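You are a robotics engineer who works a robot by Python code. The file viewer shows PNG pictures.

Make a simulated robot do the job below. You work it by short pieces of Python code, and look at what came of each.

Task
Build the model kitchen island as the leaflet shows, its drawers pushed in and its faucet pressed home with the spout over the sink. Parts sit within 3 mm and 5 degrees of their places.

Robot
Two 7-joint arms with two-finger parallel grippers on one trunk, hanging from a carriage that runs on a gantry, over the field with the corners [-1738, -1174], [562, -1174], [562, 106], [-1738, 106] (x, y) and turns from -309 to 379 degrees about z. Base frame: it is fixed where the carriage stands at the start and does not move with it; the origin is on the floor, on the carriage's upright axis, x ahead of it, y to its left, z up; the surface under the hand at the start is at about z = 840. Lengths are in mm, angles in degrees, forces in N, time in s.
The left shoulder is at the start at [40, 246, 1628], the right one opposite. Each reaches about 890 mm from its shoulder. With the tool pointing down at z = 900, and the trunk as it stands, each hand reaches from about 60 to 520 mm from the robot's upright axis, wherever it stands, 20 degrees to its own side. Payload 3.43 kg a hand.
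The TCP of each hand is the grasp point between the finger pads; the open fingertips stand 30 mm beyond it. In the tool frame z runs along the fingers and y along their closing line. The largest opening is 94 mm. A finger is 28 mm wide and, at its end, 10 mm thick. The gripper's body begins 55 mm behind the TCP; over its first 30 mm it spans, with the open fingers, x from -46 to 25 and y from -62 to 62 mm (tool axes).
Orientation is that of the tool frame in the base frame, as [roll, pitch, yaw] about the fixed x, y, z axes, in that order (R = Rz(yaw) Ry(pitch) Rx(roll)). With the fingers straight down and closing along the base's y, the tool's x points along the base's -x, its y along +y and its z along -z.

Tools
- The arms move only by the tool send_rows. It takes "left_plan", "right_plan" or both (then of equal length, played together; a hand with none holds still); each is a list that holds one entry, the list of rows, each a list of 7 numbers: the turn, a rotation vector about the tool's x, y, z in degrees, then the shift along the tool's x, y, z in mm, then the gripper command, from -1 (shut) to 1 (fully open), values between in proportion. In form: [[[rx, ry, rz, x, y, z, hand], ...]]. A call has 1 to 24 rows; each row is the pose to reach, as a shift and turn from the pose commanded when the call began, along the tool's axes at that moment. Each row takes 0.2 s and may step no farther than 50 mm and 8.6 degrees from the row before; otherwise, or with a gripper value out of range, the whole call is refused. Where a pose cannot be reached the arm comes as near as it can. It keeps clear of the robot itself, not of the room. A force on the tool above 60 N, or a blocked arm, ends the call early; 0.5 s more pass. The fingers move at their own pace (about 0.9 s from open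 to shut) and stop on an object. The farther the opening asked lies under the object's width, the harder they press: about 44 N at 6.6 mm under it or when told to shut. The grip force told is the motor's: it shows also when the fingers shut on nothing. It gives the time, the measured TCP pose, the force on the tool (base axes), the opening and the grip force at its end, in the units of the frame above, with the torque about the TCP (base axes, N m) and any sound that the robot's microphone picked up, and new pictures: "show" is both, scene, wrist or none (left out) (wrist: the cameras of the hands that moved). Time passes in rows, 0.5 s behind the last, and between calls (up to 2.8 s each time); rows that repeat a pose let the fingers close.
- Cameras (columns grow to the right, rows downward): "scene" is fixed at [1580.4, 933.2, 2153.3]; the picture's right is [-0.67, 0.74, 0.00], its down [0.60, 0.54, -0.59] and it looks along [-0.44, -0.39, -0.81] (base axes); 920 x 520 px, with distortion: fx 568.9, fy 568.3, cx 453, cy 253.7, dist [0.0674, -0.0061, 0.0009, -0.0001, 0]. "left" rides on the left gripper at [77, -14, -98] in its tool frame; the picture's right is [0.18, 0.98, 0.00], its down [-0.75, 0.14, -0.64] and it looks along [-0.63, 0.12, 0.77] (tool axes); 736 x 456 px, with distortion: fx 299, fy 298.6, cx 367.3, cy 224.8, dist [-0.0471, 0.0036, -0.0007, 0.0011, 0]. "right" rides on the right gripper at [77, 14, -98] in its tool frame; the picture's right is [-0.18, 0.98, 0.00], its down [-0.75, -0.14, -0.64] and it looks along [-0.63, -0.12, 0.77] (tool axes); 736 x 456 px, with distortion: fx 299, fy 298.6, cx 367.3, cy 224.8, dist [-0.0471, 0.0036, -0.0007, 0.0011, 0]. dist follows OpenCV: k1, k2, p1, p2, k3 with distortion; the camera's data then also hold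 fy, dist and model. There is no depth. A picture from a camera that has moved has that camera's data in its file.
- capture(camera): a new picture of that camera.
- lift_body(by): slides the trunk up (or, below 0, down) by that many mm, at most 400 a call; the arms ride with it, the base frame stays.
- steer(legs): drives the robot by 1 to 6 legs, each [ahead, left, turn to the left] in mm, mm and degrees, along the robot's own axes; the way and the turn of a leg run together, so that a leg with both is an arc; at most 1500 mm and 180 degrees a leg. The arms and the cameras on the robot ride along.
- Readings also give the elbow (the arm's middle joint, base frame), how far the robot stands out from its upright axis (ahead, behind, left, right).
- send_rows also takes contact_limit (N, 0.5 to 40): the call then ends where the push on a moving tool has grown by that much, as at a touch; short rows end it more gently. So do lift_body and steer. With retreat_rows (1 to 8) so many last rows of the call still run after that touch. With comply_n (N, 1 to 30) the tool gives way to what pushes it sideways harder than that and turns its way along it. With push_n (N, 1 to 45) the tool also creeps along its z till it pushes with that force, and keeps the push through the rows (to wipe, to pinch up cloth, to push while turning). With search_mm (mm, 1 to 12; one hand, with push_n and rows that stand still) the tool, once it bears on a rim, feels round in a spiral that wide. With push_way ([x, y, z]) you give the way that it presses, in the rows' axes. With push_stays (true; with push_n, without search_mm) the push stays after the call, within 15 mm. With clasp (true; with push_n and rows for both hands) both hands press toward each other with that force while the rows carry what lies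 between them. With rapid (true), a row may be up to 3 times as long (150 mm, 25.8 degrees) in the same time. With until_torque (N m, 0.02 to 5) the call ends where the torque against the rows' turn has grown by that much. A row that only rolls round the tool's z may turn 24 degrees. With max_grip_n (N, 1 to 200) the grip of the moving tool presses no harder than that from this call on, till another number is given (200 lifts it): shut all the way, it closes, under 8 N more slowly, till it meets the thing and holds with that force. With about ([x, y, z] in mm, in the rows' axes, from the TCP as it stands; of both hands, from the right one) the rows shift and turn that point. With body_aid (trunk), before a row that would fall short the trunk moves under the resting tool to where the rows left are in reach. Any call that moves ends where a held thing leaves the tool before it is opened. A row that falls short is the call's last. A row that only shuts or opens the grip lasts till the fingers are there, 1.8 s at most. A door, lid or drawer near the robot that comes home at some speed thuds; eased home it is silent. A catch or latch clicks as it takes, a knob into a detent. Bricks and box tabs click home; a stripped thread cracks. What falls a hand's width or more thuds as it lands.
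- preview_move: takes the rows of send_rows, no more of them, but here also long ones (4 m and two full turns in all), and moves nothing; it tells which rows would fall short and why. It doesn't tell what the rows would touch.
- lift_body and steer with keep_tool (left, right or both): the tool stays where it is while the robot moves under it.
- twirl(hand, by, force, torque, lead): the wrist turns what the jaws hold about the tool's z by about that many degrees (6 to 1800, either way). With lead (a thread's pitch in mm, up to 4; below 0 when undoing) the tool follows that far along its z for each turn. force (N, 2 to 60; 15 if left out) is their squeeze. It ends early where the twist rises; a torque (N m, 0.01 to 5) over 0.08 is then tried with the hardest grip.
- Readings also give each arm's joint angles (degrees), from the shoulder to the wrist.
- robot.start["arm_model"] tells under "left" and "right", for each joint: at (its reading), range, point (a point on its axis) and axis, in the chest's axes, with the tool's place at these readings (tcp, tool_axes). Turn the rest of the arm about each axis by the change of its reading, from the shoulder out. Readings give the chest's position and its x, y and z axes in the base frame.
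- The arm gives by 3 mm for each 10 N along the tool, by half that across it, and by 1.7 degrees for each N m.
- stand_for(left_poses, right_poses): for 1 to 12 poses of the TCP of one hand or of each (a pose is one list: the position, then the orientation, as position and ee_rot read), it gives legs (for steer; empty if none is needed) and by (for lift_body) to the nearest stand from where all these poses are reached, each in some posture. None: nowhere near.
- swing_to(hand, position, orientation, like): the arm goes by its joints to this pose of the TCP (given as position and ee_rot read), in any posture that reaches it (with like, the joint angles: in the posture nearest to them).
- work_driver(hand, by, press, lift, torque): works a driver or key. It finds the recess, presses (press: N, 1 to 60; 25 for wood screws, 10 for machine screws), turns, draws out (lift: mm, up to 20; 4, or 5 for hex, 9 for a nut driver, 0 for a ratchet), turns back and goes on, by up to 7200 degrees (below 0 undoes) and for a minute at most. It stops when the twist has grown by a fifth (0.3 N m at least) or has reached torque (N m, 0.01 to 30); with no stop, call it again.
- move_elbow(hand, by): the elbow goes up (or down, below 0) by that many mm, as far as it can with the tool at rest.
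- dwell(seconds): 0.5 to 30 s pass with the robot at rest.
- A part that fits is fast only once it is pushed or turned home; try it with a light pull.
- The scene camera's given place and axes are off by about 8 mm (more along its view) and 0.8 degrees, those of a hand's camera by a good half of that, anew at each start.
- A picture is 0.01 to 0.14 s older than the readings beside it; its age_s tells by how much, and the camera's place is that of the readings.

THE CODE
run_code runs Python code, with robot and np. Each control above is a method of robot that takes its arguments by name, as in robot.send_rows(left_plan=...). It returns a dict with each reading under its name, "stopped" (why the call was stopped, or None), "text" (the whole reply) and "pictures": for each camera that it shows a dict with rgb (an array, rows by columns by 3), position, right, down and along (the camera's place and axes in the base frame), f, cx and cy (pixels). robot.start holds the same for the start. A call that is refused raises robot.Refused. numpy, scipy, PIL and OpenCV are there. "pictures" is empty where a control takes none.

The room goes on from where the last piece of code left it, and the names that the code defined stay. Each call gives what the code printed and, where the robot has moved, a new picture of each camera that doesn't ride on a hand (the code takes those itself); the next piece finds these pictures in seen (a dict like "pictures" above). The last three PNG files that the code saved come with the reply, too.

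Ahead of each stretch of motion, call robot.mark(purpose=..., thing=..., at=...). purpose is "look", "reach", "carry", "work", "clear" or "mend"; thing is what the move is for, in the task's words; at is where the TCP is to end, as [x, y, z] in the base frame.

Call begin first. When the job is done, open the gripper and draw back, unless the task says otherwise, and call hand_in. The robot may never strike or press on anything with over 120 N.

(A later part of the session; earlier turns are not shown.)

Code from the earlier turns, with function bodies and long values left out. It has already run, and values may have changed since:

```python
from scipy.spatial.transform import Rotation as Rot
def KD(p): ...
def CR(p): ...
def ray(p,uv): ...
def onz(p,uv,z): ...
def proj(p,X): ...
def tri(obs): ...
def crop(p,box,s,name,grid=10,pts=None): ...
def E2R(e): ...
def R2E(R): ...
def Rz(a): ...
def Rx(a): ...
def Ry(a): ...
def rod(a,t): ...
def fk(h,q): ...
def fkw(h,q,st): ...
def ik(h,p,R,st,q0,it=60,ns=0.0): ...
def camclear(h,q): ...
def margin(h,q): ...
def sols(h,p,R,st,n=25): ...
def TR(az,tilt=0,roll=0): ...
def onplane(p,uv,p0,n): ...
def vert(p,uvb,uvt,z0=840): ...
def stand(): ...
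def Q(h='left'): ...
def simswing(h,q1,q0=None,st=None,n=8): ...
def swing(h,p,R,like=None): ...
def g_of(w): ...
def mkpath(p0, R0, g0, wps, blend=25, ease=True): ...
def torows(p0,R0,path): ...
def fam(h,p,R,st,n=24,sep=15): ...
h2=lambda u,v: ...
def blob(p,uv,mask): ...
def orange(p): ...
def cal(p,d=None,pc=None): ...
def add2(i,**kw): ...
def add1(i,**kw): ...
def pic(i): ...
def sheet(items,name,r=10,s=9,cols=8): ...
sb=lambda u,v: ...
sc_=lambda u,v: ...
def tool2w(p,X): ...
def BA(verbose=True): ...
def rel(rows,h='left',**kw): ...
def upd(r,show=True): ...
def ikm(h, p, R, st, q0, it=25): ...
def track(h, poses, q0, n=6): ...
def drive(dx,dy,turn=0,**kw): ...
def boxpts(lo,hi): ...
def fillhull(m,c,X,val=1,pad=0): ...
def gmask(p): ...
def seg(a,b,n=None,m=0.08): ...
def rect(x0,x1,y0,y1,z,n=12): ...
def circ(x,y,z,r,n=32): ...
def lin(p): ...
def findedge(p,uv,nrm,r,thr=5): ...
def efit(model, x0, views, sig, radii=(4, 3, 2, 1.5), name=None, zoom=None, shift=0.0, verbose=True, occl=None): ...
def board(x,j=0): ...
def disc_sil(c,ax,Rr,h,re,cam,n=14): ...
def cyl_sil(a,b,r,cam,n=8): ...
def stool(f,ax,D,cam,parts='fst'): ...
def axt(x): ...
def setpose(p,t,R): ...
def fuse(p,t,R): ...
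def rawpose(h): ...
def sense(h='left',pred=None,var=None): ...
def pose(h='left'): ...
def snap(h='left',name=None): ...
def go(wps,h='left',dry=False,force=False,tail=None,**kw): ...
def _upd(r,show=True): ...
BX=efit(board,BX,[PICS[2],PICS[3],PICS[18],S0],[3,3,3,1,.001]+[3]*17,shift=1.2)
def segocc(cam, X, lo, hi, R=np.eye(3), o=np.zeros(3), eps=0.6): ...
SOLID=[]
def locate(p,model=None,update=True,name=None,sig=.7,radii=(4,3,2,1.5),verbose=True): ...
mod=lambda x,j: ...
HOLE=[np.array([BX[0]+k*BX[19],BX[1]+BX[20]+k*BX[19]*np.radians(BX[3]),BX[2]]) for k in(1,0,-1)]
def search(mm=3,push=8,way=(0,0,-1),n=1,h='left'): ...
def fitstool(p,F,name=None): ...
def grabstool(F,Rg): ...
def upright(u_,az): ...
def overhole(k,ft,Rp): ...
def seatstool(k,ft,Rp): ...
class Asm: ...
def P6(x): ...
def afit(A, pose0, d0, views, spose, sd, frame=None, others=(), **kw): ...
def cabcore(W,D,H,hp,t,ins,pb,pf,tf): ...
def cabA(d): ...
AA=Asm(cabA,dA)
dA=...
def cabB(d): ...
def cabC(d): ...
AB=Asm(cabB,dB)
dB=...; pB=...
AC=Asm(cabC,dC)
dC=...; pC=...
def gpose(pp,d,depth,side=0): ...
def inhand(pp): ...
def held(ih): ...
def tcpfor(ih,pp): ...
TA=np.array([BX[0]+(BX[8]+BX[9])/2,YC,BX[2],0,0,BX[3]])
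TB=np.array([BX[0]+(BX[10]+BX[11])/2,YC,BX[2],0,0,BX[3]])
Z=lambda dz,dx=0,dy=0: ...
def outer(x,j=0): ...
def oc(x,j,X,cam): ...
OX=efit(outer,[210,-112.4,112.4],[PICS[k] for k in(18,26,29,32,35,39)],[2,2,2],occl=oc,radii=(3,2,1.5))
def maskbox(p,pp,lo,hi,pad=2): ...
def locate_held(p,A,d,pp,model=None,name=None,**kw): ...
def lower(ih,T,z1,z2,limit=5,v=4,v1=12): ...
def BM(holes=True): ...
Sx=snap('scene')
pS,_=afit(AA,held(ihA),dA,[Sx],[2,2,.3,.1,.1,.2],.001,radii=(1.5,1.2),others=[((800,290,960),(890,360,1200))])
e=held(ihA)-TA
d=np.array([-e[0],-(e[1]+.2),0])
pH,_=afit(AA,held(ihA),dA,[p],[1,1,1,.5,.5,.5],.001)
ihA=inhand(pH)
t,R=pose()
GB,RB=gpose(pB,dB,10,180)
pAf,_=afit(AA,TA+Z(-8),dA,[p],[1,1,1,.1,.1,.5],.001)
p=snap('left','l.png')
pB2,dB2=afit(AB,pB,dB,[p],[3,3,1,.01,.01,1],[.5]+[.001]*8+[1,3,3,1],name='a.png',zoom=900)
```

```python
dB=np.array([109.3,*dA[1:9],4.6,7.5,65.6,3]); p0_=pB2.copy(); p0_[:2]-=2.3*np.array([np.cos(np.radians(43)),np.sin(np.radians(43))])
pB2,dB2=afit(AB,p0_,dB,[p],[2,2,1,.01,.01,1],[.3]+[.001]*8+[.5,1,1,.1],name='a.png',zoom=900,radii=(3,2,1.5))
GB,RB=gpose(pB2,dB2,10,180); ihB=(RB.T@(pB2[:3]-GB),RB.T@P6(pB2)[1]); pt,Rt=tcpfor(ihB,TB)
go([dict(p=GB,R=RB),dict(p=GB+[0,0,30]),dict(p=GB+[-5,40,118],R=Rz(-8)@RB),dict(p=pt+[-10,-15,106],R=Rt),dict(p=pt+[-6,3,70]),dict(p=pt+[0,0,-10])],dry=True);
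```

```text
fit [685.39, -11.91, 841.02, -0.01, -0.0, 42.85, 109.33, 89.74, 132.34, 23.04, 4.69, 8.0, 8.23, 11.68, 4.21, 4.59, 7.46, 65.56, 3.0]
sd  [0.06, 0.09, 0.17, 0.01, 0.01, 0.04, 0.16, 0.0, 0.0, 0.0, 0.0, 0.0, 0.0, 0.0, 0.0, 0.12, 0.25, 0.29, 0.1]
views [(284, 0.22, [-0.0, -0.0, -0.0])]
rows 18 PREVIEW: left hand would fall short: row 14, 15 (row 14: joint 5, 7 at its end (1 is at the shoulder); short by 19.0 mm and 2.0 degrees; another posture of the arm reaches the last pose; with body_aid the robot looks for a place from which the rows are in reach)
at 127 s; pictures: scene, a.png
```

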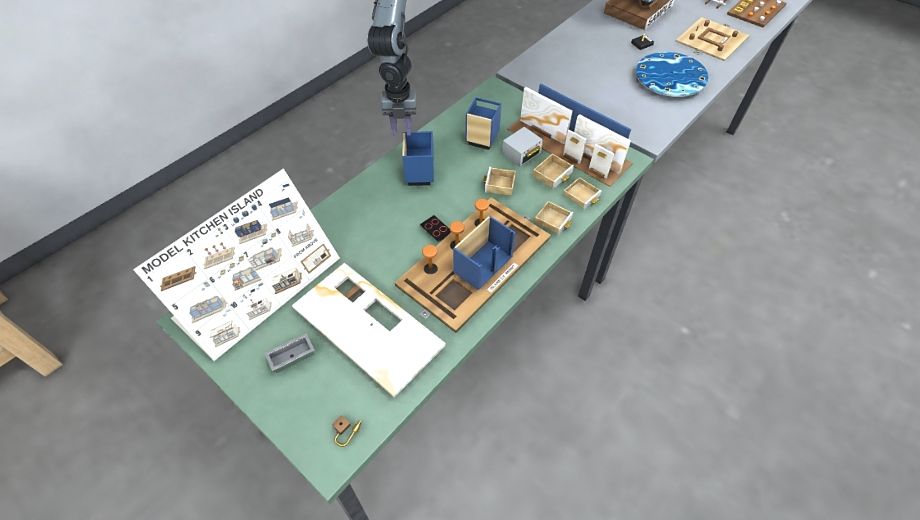

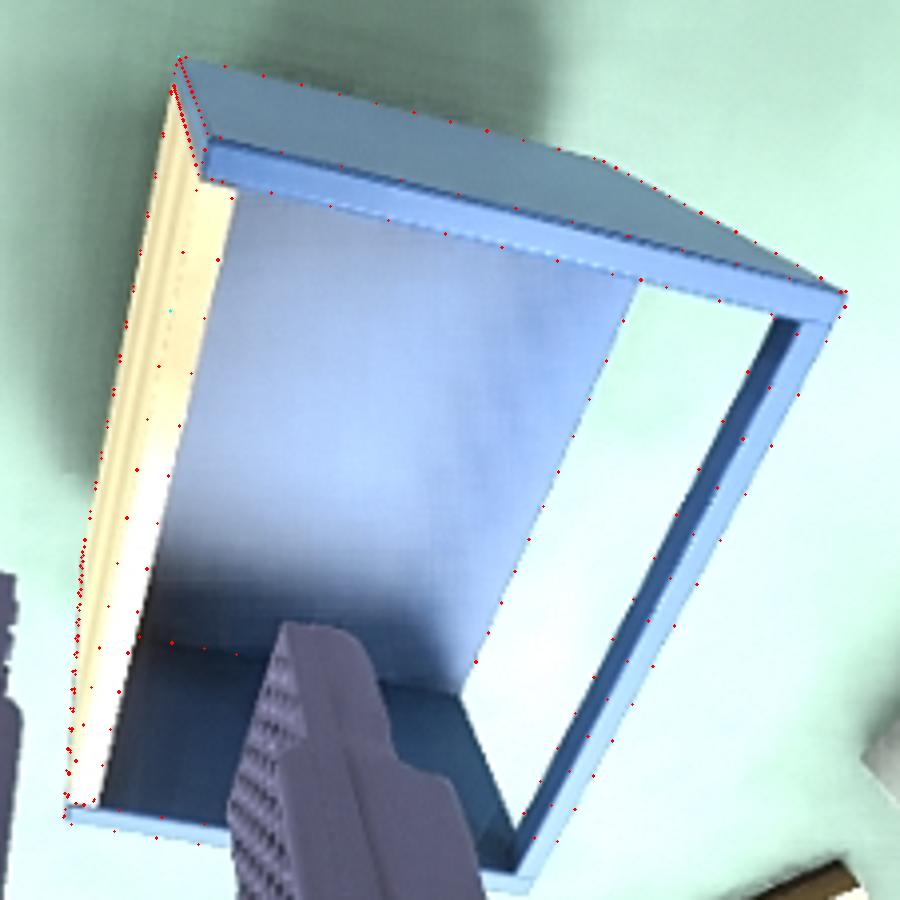

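```python
def selfmotion(h,p,R,st,q0,sgn,n=60,step=5):
    q=np.array(q0,float); prev=None; out=[]
    for k in range(n):
        pc,Rc,pts,axs=fkw(h,q,st); J=np.r_[np.cross(axs,pc-pts).T,200*axs.T]; nv=np.linalg.svd(J)[2][-1]
        if prev is None: nv*=sgn*np.sign(fkw(h,q+nv,st)[2][3][2]-pts[3][2])
        elif nv@prev<0: nv*=-1
        prev=nv; q=q+step*nv
        for _ in range(3):
            pc,Rc,pts,axs=fkw(h,q,st); J=np.r_[np.cross(axs,pc-pts).T,200*axs.T]; e=np.r_[p-pc,200*Rot.from_matrix(R@Rc.T).as_rotvec()]; q=q+np.degrees(np.linalg.pinv(J)@e)
        out.append((q.copy(),pts[3],margin(h,q),camclear(h,q)))
    return out
st=stand()
for lab,p_,R_,s_ in [('grasp',GB,RB,st),('lifted+95',GB+[0,0,120],RB,(*st[:3],1628)),('mid',np.array([712,150,1085.]),TR(200),(*st[:3],1628))]:
    q,e=ik('left',p_,R_,s_,Q()); print(lab,e)
    for o in selfmotion('left',p_,R_,s_,q,-1,48)[::5]: print('  ',o[0].round(),o[1].round(),round(o[2]),round(o[3]))
```

```text
grasp 0.0006073482239739762
   [ 79. -21. 138.  96.  39. -15. -60.] [ 550. -129. 1449.] 2 180
   [ 69. -29. 122.  95.  49. -21. -51.] [ 504. -123. 1409.] -6 175
   [ 58. -33. 105.  93.  58. -28. -43.] [ 469. -104. 1369.] -10 169
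   [ 46. -35.  87.  92.  66. -35. -36.] [ 444.  -77. 1331.] -12 161
   [ 34. -34.  69.  91.  72. -44. -28.] [ 430.  -42. 1294.] -11 152
   [ 23. -29.  52.  89.  78. -53. -21.] [ 426.   -1. 1260.] -6 141
   [ 14. -23.  35.  88.  84. -63. -13.] [ 435.   47. 1230.] 0 127
   [  7. -14.  19.  87.  87. -75.  -2.] [ 456.   98. 1208.] -3 113
   [  2.  -6.   8.  88.  81. -84.  13.] [ 475.  143. 1197.] 3 105
   [ -3.  -3.   5.  92.  66. -87.  31.] [ 477.  173. 1194.] 18 111
lifted+95 0.040150750504801574
   [ 82. -23. 137. 101.  41. -15. -62.] [ 545. -134. 1562.] 0 181
   [ 72. -30. 121.  99.  52. -21. -54.] [ 499. -129. 1520.] -7 176
   [ 61. -35. 104.  98.  61. -28. -47.] [ 465. -111. 1477.] -12 170
   [ 49. -36.  87.  96.  70. -35. -40.] [ 442.  -85. 1436.] -13 163
   [ 36. -35.  69.  95.  78. -43. -34.] [ 429.  -51. 1397.] -12 154
   [ 25. -30.  52.  93.  85. -52. -29.] [ 428.  -10. 1360.] -7 143
   [ 16. -23.  35.  91.  94. -62. -23.] [ 441.   37. 1329.] -10 130
   [ 11. -13.  20.  88. 104. -74. -20.] [ 470.   83. 1306.] -20 114
   [  9.  -4.   8.  84. 118. -85. -24.] [ 510.  111. 1299.] -34 101
   [ 12.   1.   5.  79. 136. -89. -39.] [ 538.  110. 1303.] -52 98
mid 0.0003739860284974467
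   [  69.   -9.  131.  113.   55.  -36. -111.] [ 610.  -89. 1487.] 14 184
   [  57.  -18.  117.  112.   66.  -42. -103.] [ 552.  -80. 1438.] 5 178
   [ 45. -23. 101. 111.  76. -49. -96.] [ 505.  -52. 1393.] 0 168
   [ 31. -24.  85. 109.  86. -57. -90.] [ 470.   -9. 1355.] -2 153
   [ 18. -23.  69. 107.  96. -65. -86.] [ 449.   44. 1324.] -12 136
   [  7. -17.  54. 105. 109. -73. -84.] [ 447.  104. 1301.] -25 118
   [  1. -10.  45. 102. 126. -80. -92.] [ 465.  150. 1291.] -42 106
   [   0.   -5.   44.   99.  144.  -83. -108.] [ 486.  168. 1289.] -60 104
   [   0.   -2.   45.   96.  160.  -85. -126.] [ 501.  178. 1289.] -76 106
   [  -0.   -1.   48.   95.  176.  -85. -145.] [ 508.  186. 1289.] -92 112
at 127 s; pictures: none, as the robot has not moved
```

```python
for dx,turn in [(0,0),(-100,0),(-150,0),(0,20),(-100,25),(0,40),(100,40),(100,55)]:
    s1=(*st[:3],1628); s2=(st[0]+dx,st[1],st[2]+turn,1628)
    Pl=GB+[0,0,120]; P2=Rz(turn)@(Pl-[st[0],st[1],0])+[s2[0],s2[1],0]; R2=Rz(turn)@RB
    q,e=ik('left',Pl,RB,s1,Q())
    w,o=track('left',[(P2,R2,s2),(pt+[-10,-15,106],Rt,s2),(pt,Rt,s2)],q)
    print(dx,turn,P2,round(w),o[0][0].round(),o[1][0].round())
```

```text
0 0 [ 714.4  -43.1 1083.4] 5 [  52.   14.  132.  108.   73.  -44. -160.] [ 22.  -7. 110.  87.  48. -65. -97.]
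-100 0 [ 614.4  -43.1 1083.4] 8 [  54.   20.  126.   94.   71.  -34. -149.] [ 17.   3.  96.  72.  47. -66. -81.]
-150 0 [ 564.4  -43.1 1083.4] 9 [  54.   24.  122.   84.   71.  -31. -142.] [ 16.  10.  92.  63.  44. -66. -73.]
0 20 [ 736.4  124.9 1083.4] 6 [  65.   -7.  124.  108.   61.  -34. -149.] [  41.  -11.  109.   85.   53.  -44. -117.]
-100 25 [ 632.7  167.3 1083.4] 6 [  67.   -6.  115.   88.   62.  -22. -137.] [ 34.  -5.  82.  62.  57. -47. -93.]
0 40 [ 699.7  290.4 1083.4] 4 [  80.  -19.  134.  100.   44.  -16. -148.] [  56.  -18.  117.   76.   46.  -22. -127.]
100 40 [ 799.7  290.4 1083.4] 2 [  81.  -21.  144.  115.   38.  -28. -154.] [  62.  -20.  136.   93.   35.  -28. -140.]
100 55 [ 736.   400.7 1083.4] -38 [  85.  -21.  145.  103.   44.  -15. -164.] [  70.  -21.  145.   84.   29.  -13. -151.]
at 127 s; pictures: none, as the robot has not moved
```

```python
dB=dB2
go([dict(p=GB+[0,0,45],R=RB,v=30),dict(p=GB,v=20)])
rel([[0,0,0,0,0,0,-1]])
robot.mark(purpose='carry',thing='oven cabinet to its recess',at=list(pt-[0,0,8]))
p=snap('left'); pB3,_=afit(AB,pB2,dB,[p],[2,2,1,.3,.3,1],.001,radii=(6,4,3,2,1.5)); ihB=inhand(pB3)
upd(robot.lift_body(by=94))
pt,Rt=tcpfor(ihB,TB); t,R=pose()
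wps=[dict(p=t+[-3,60,24],R=Rz(-8)@R),dict(p=pt+[-16,-15,106],R=Rt),dict(p=pt+[-10,2,70]),dict(p=pt+[-5,0,14],v=25)]
go(wps,dry=True);
```

```text
t 128.9 stopped: None | L [714.2, -41.1, 962.0] [-179.9, -0.3, -137.0] F [-0.8, -0.6, -0.3] w 30.2 0.1 q [80.0, -19.1, 140.7, 96.4, 37.1, -14.7, -62.0] elb [561.6, -126.9, 1451.0]
   est [714.2 -41.6 962.5] err [-0.2  1.6 -0.9] [-0.2  0.2  0.1] T [0.03, -0.04, 0.0]
t 129.8 stopped: None | L [714.5, -41.3, 962.0] [-180.0, -0.4, -137.5] F [-0.7, 0.0, 0.3] w 9.1 44.1 q [79.9, -19.1, 140.5, 96.3, 37.2, -14.7, -62.3] elb [563.8, -127.0, 1453.5]
    left_mean force : [0.2, -0.17, 0.22]
   T [-0.01, 0.01, 0.0]
pic 49 left
fit [685.57, -10.56, 841.21, -0.03, 0.05, 42.37, 109.33, 89.74, 132.34, 23.04, 4.69, 8.0, 8.23, 11.68, 4.21, 4.59, 7.46, 65.56, 3.0]
sd  [0.07, 0.08, 0.07, 0.05, 0.03, 0.04, 0.0, 0.0, 0.0, 0.0, 0.0, 0.0, 0.0, 0.0, 0.0, 0.0, 0.0, 0.0, 0.0]
views [(183, 0.17, [0.0, 0.0, 0.0])]
t 131.5 stopped: None | L [713.3, -40.4, 1054.7] [179.8, -0.3, -137.4] F [0.5, -0.2, -1.2] w 9.1 44.1 q [80.0, -19.1, 140.6, 96.3, 37.3, -14.4, -62.4] elb [561.6, -128.7, 1549.7]
rows 14 PREVIEW: every row is in reach
at 132 s; pictures: scene
```

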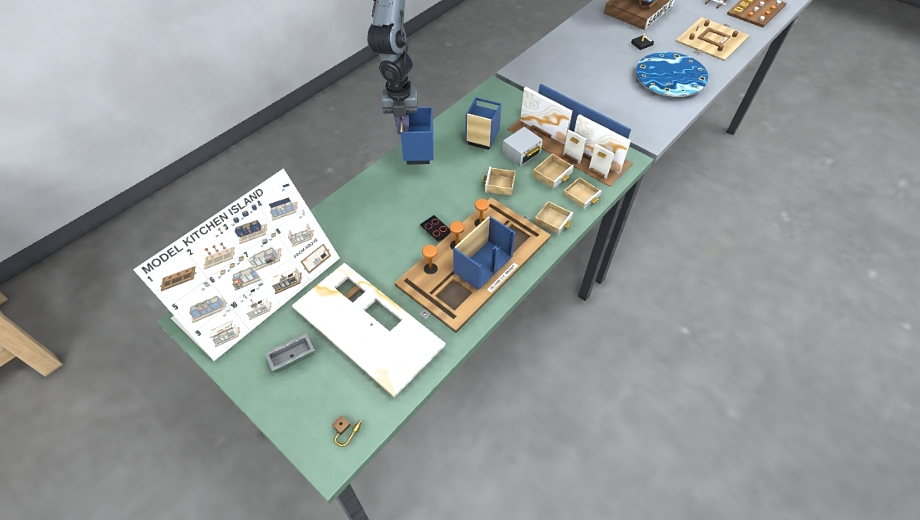

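```python
SOLID.append(((TA[0]-75,TA[1]-45,850),(TA[0]+75,TA[1]+45,980)))
go(wps)
def measure(A,d,ih,T,name=None,name2=None,scene=True,others=()):
    p=snap('left'); pH,_=afit(A,held(ih),d,[p],[1.5,1.5,1.5,.7,.7,.7],.001,name=name,zoom=800,radii=(5,3,2,1.5),verbose=False,others=others); ih=inhand(pH)
    locate_held(p,A,d,pH,name=name2,verbose=True); e=held(ih)-T; print('HAND ',e.round(2).tolist())
    if scene:
        Sx=snap('scene'); t,R=pose(); oth=list(others)+[(t+[-50,-65,25],t+[50,65,260]),(t+[-15,-20,-32],t+[15,20,30])]
        pS,_=afit(A,held(ih),d,[Sx],[2,2,.3,.1,.1,.2],.001,radii=(1.5,1.2),others=oth,verbose=False); print('SCENE',(pS-T-[.5,0,0,0,0,0]).round(2).tolist())
    return ih,e
ihB,e=measure(AB,dB,ihB,TB,'a.png','b.png',others=SOLID)
```

```text
t 134.8 stopped: None | L [707.0, 338.4, 992.5] [179.8, -0.1, -179.7] F [0.4, 0.1, -2.1] w 9.1 44.5 q [37.3, 6.0, 129.8, 89.5, 57.5, -51.6, -129.1] elb [626.9, 60.8, 1351.2]
   est [707.1 338.5 992.3] err [-0.1 -0.5  1.5] [ 0.2 -0.1  0.3] T [-0.09, 0.01, 0.0]
pic 50 left
fit [-0.92, -1.19, -0.98, -0.0, 0.04, -0.01]
sd  [0.18, 0.17, 0.23, 0.06, 0.07, 0.04]
views [(105, 0.26, [-0.0, -0.0, -0.0])]
HAND  [-4.15, 0.71, 16.28, -0.08, -0.03, 0.28]
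pic 51 scene
SCENE [-3.04, 1.51, 16.28, -0.05, -0.04, 0.1]
at 135 s; pictures: scene, a.png, b.png
```

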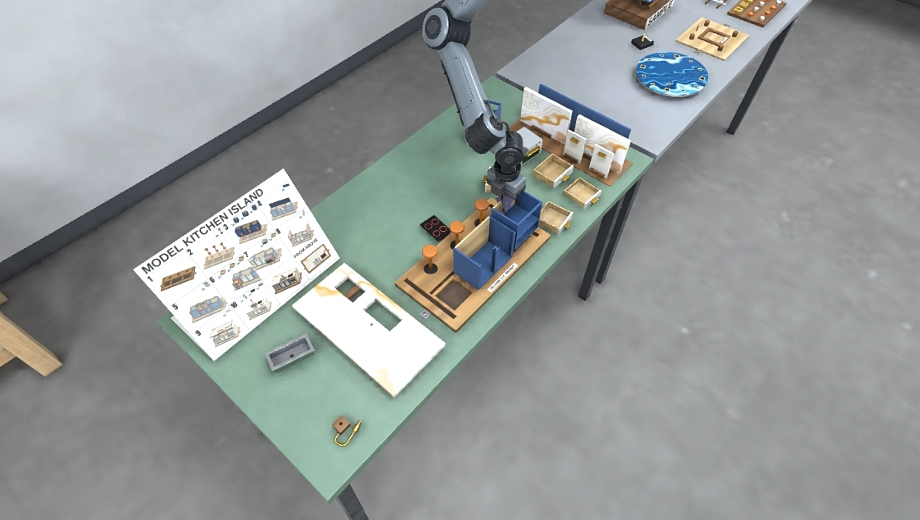

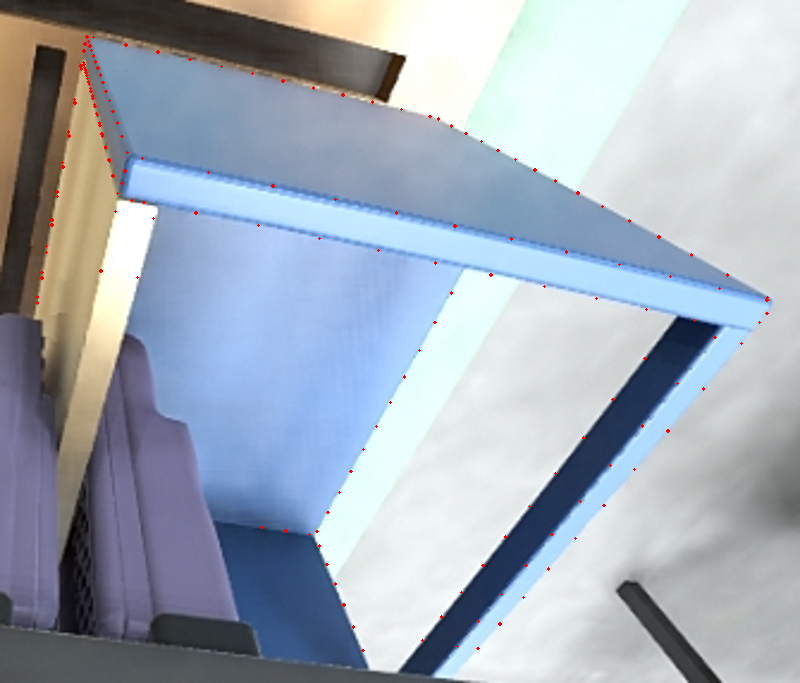

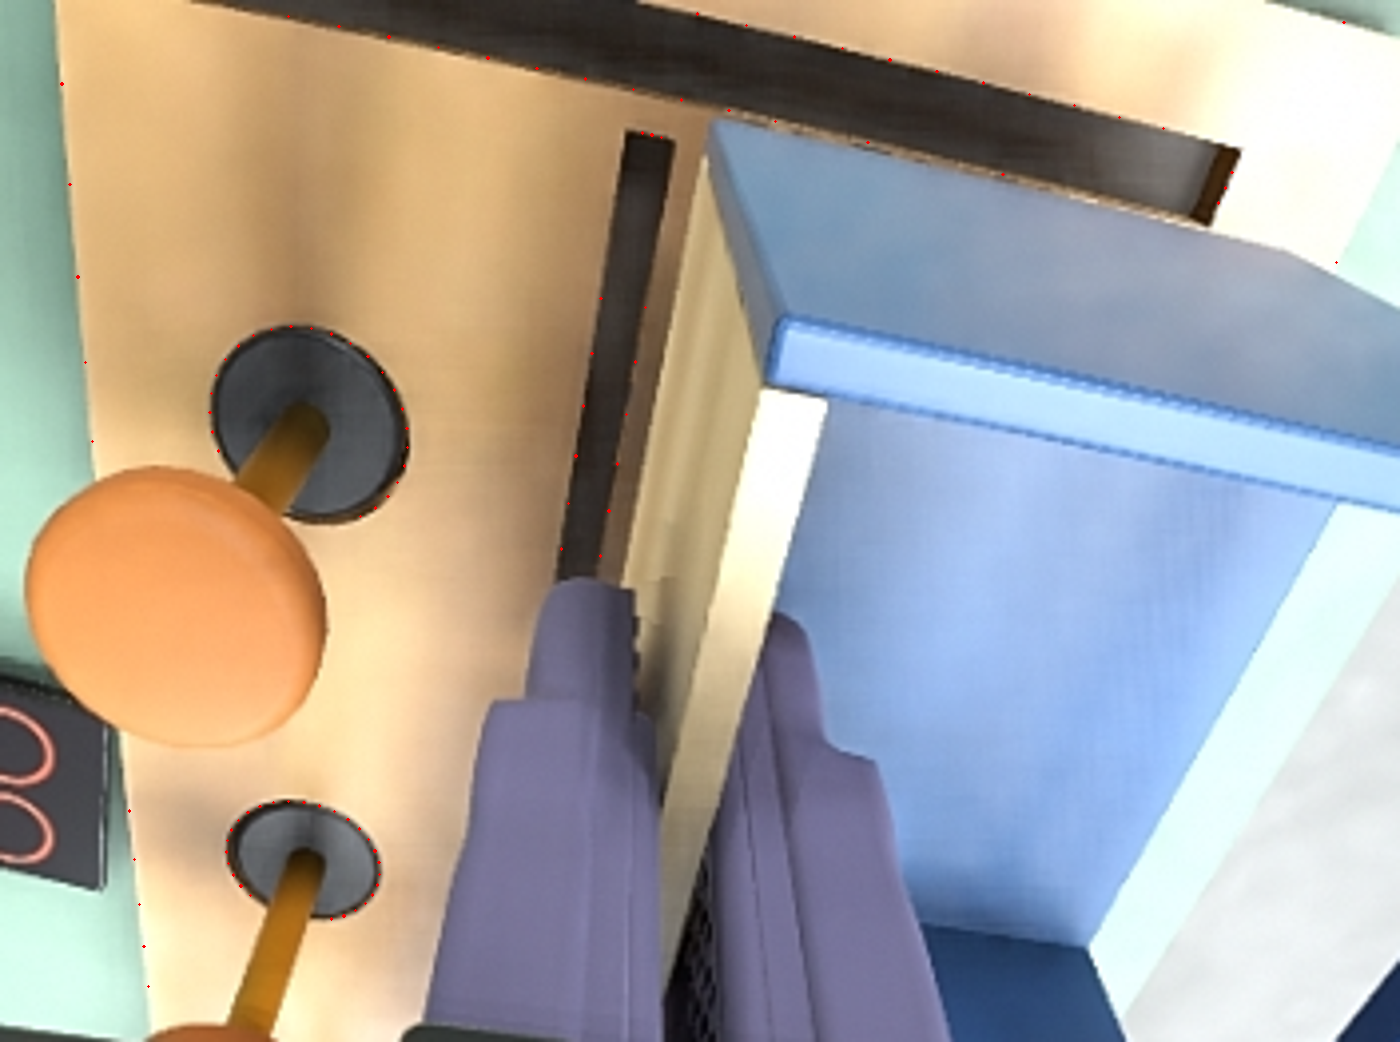

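```python
r,e=lower(ihB,TB+Z(0,-.5,-.1),5,-12)
ihB,e=measure(AB,dB,ihB,TB,others=SOLID)
```

```text
t 136.3 stopped: stopped in row 5 (left hand): the force on the tool changed by as much as was asked; the commanded pose now lies on the row's line, as far along as the tool got | L [708.8, 337.8, 977.3] [-179.9, -0.3, 179.8] F [-0.5, 0.0, -2.6] w 9.1 44.3 q [34.9, 4.4, 128.0, 86.3, 54.6, -52.7, -123.4] elb [613.4, 66.7, 1341.9]
   est [709.  337.2 977.3] err [-2.5 -1.5 12.4] [-0.4  0.1 -0.3] T [-0.1, -0.06, 0.0]
   held-target [-2.5, -2.27, 0.12, -0.39, 0.1, -0.28]
pic 52 left
fit [-1.69, -0.19, -1.61, 0.01, 0.03, -0.06]
sd  [0.15, 0.17, 0.21, 0.06, 0.06, 0.05]
views [(99, 0.3, [-0.0, -0.0, -0.0])]
HAND  [-1.34, -2.41, 1.62, -0.47, 0.08, -0.22]
pic 53 scene
SCENE [-0.81, -1.73, 1.6, -0.46, 0.06, -0.21]
at 136 s; pictures: scene
```

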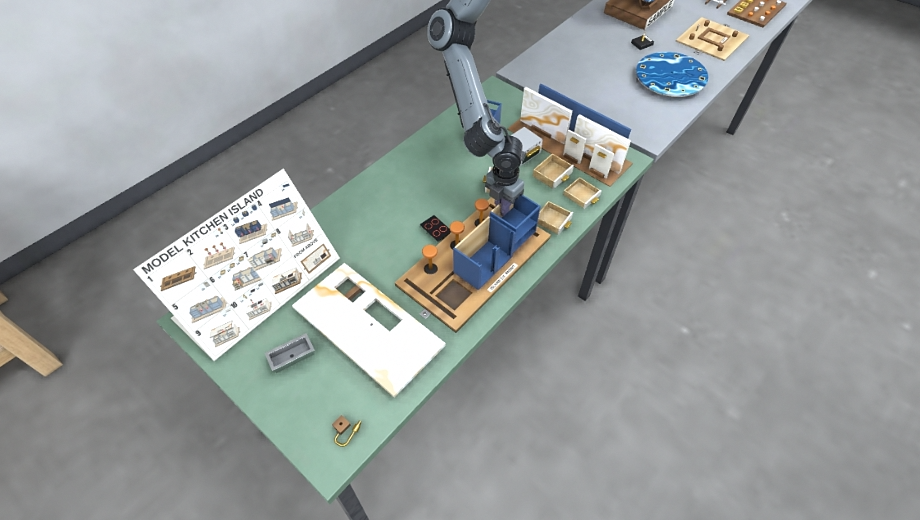

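```python
def nudge(ih,T,e,depth=12,limit=5,k=1.0,rot=True,v=3.5):
    cur=held(ih); tg=cur.copy(); tg[:2]-=k*np.array(e[:2]); 
    if rot: tg[3:]=T[3:]
    p1,R1=tcpfor(ih,tg); tg[2]=T[2]-depth; p2,R2=tcpfor(ih,tg)
    r=go([dict(p=p1,R=R1,n=2),dict(p=p2,v=v,sm=1)],contact_limit=limit); e=held(ih)-T; print('   held-target',e.round(2).tolist()); return r,e
r,e=nudge(ihB,TB,[-1.2,-2.2])
ihB,e=measure(AB,dB,ihB,TB,others=SOLID)
```

```text
t 137.7 stopped: stopped in row 5 (left hand): the force on the tool changed by as much as was asked; the commanded pose now lies on the row's line, as far along as the tool got | L [711.0, 338.6, 976.4] [179.5, -0.3, 180.0] F [-1.6, -1.2, -1.2] w 9.1 43.9 q [34.9, 4.5, 127.9, 85.9, 53.9, -52.0, -122.5] elb [613.4, 66.7, 1341.9]
   est [711.6 338.7 976.8] err [-0.3  0.1 11.8] [ 0.1  0.1 -0.1] T [-0.1, 0.03, 0.02]
   held-target [-0.53, 0.06, -0.13, 0.1, 0.08, -0.12]
pic 54 left
fit [-0.95, -0.39, -0.79, 0.0, 0.03, -0.02]
sd  [0.15, 0.16, 0.21, 0.06, 0.07, 0.04]
views [(101, 0.33, [-0.0, -0.0, -0.0])]
HAND  [0.52, 0.8, 0.81, 0.24, 0.02, -0.14]
pic 55 scene
SCENE [1.08, 1.93, 0.79, 0.34, 0.03, 0.04]
at 138 s; pictures: scene
```

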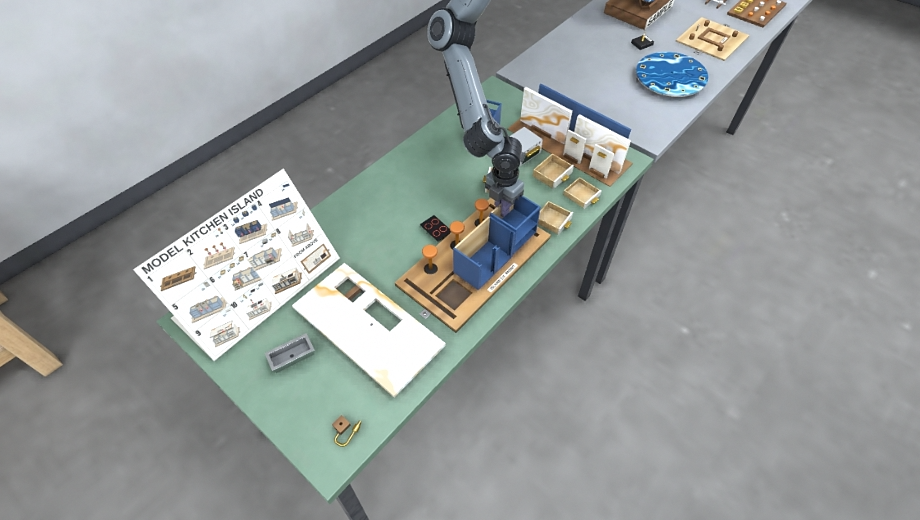

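```python
robot.mark(purpose='work',thing='oven cabinet into its recess',at=list(pt-[0,0,8]))
search(2.5,7)
ihB,e=measure(AB,dB,ihB,TB,others=SOLID)
```

```text
t 141.0 stopped: stopped in row 1 (left hand): it sank and bears again, or is held from two sides; the commanded pose is now the measured one | L [710.2, 339.7, 967.9] [179.9, -0.2, 179.6] F [-0.1, 0.4, -2.2] w 9.1 44.0 q [34.2, 4.4, 128.7, 84.4, 51.7, -52.1, -121.0] elb [610.9, 68.4, 1338.5]
    left_mean force : [-1.1, -1.13, 2.31]
    the left tool went since the first touch : [-1.2, -0.1, -8.4]
   T [-0.08, -0.01, 0.01]
pic 56 left
fit [-0.92, -0.26, -1.32, 0.01, 0.04, 0.01]
sd  [0.15, 0.15, 0.21, 0.06, 0.07, 0.04]
views [(99, 0.31, [-0.0, -0.0, -0.0])]
HAND  [-0.12, -0.22, -8.0, -0.15, -0.01, -0.56]
pic 57 scene
SCENE [0.33, 0.89, -8.0, -0.05, -0.08, -0.54]
at 141 s; pictures: scene
```

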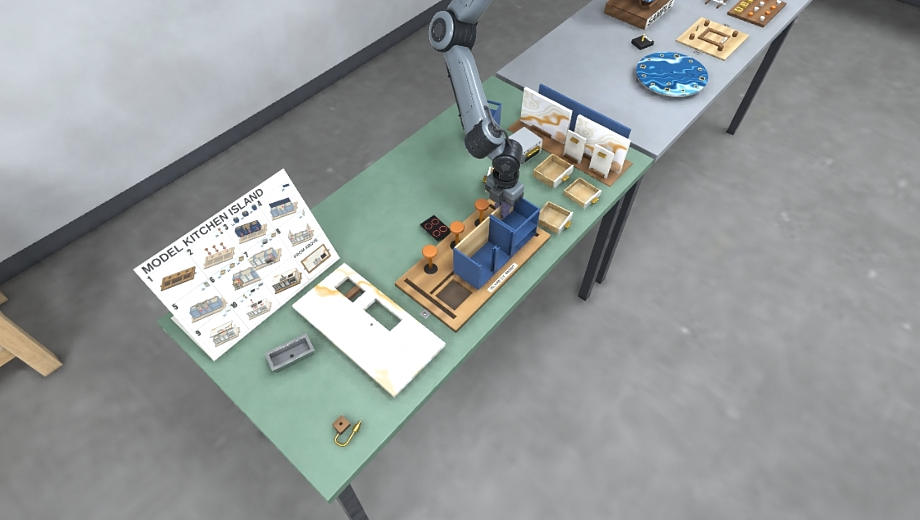

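```python
t,R=pose(); SOLID.append(((TB[0]-55,TB[1]-45,850),(TB[0]+55,TB[1]+45,980)))
robot.mark(purpose='clear',thing='oven cabinet',at=list(t+[0,0,90]))
go([dict(p=t,g=g_of(30),n=2),dict(p=t+[0,0,95],v=30)])
p=snap('left','l.png')
dC[8]=4.2; GC,RC=gpose(pC,dC,-1.5,180); pre=GC+[0,0,75]; st=stand(); 
for dx in [300,360]:
    q1,e=ikm('left',pre+[dx,0,10],RC,st,[0,0,25,75,0,-70,135]); print(dx,q1,e); simswing('left',q1,n=6)
```

```text
t 143.3 stopped: None | L [711.2, 336.3, 1063.6] [179.8, -0.2, 179.6] F [0.4, 0.7, -0.1] w 29.7 0.0 q [36.0, 3.9, 118.9, 100.3, 80.8, -56.6, -144.9] elb [620.7, 58.3, 1345.1]
   est [ 710.8  337.  1063.6] err [-0.7 -1.9 -0.5] [ 0.1  0.  -0. ] T [-0.01, 0.02, 0.03]
pic 58 left
300 [ -7.5  -4.3  23.7  97.7  46.6 -88.8  99.2] 0.0005795782840832302
0.0 tcp [ 711.2  336.2 1061.3] z [-0.0, 0.0, -1.0] elb [ 618.7   58.8 1345.1] cc 188
0.17 tcp [ 797.4  368.5 1101.8] z [0.15, 0.13, -0.98] elb [ 599.7   81.7 1327. ] cc 164
0.33 tcp [ 869.7  348.4 1135.4] z [0.28, 0.16, -0.95] elb [ 578.   104.4 1312. ] cc 138
0.5 tcp [ 912.1  286.9 1148.2] z [0.33, 0.12, -0.94] elb [ 553.4  127.3 1300. ] cc 117
0.67 tcp [ 912.1  203.  1135.4] z [0.3, 0.04, -0.95] elb [ 525.8  150.8 1291.3] cc 115
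0.83 tcp [ 863.7  117.8 1101.6] z [0.18, -0.01, -0.98] elb [ 495.5  175.1 1286.5] cc 134
1.0 tcp [ 769.    50.5 1059.2] z [0.0, 0.0, -1.0] elb [ 462.8  200.5 1286.3] cc 158
360 [  0.8  -0.7  30.1  88.7  43.4 -88.6  96.5] 0.0006388197601888255
0.0 tcp [ 711.2  336.2 1061.3] z [-0.0, 0.0, -1.0] elb [ 618.7   58.8 1345.1] cc 188
0.17 tcp [ 801.7  358.6 1094.7] z [0.15, 0.1, -0.98] elb [ 605.8   77.9 1330.9] cc 165
0.33 tcp [ 877.6  335.7 1123.9] z [0.27, 0.11, -0.96] elb [ 590.9   96.4 1318.6] cc 139
0.5 tcp [ 925.6  276.8 1137.1] z [0.32, 0.06, -0.95] elb [ 573.8  114.7 1308. ] cc 117
0.67 tcp [ 935.5  197.4 1128.6] z [0.28, -0.0, -0.96] elb [ 554.2  133.1 1299. ] cc 114
0.83 tcp [ 902.7  116.3 1100.1] z [0.17, -0.03, -0.99] elb [ 532.2  152.1 1292. ] cc 132
1.0 tcp [ 829.    50.5 1059.2] z [0.0, 0.0, -1.0] elb [ 507.8  172.1 1287.4] cc 157
at 143 s; pictures: scene, l.png
```

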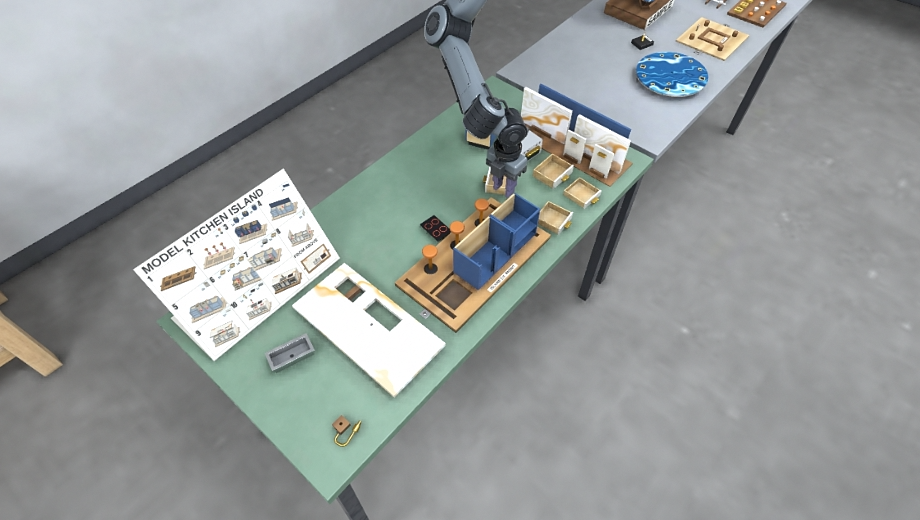

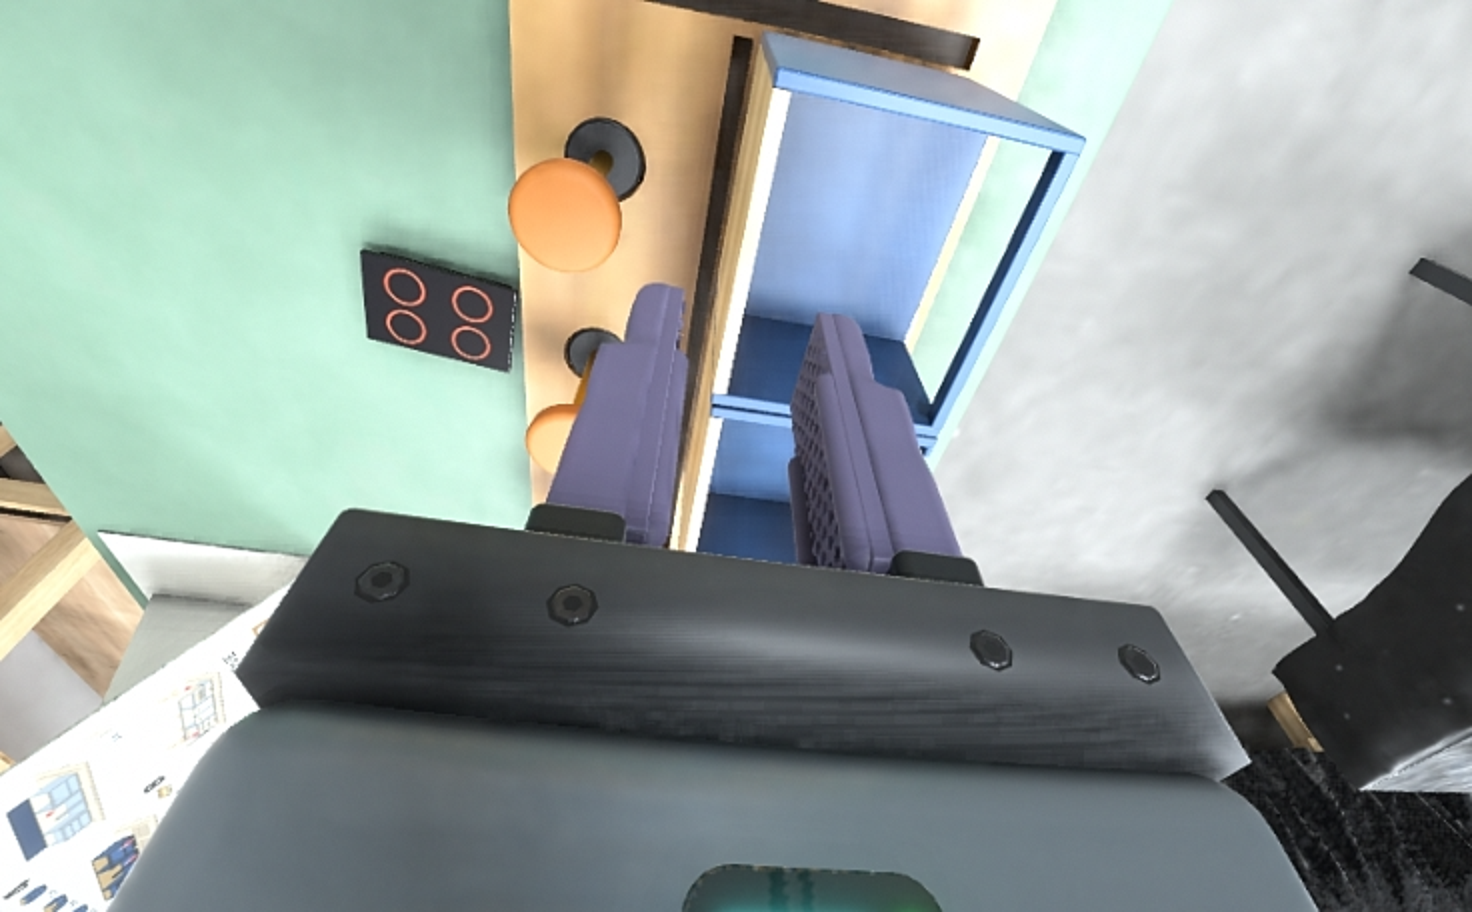

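```python
robot.mark(purpose='reach',thing='drawer cabinet',at=list(GC))
q1,e=ik('left',pre+[360,0,10],RC,st,[0,2,28,88,20,-88,120])
swing('left',pre+[360,0,10],RC,q1); snap('left','b.png')
t,R=pose(); drive(pre[0]-t[0],pre[1]-t[1]-0,0)
p=snap('left','l.png')
pC2,dC2=afit(AC,pC,dC,[p],[3,3,1,.01,.01,1],[.3]+[.001]*8+[.5,1,.01,.01,1],name='a.png',zoom=900,radii=(5,3,2,1.5))
```

```text
t 149.1 stopped: None | L [828.9, 50.7, 1059.5] [179.8, 0.1, -69.5] F [-0.9, -0.2, -0.5] w 29.7 0.1 q [-1.2, -1.3, 33.2, 90.6, 23.1, -89.0, 113.9] elb [499.9, 181.8, 1286.7]
pic 59 left
t 151.6 stopped: None | L [466.7, 50.0, 1059.3] [179.8, 0.1, -69.4] F [0.5, 0.4, -0.3] w 29.7 0.1 q [-1.2, -1.3, 33.3, 90.6, 23.0, -89.0, 113.8] elb [135.4, 182.4, 1284.9]
   stand [-114.8  101.1  -59.5 1626.6]
pic 60 left
fit [430.54, 35.61, 841.56, -0.0, 0.0, 110.25, 89.34, 89.33, 132.34, 22.95, 4.66, 7.93, 7.8, 11.93, 4.2, 4.71, 7.05, 62.06, 2.44, 100.73]
sd  [0.07, 0.09, 0.21, 0.01, 0.01, 0.05, 0.16, 0.0, 0.0, 0.0, 0.0, 0.0, 0.0, 0.0, 0.0, 0.14, 0.33, 0.01, 0.01, 0.32]
views [(259, 0.23, [0.0, -0.0, 0.0])]
at 152 s; pictures: scene, b.png, l.png, a.png
```

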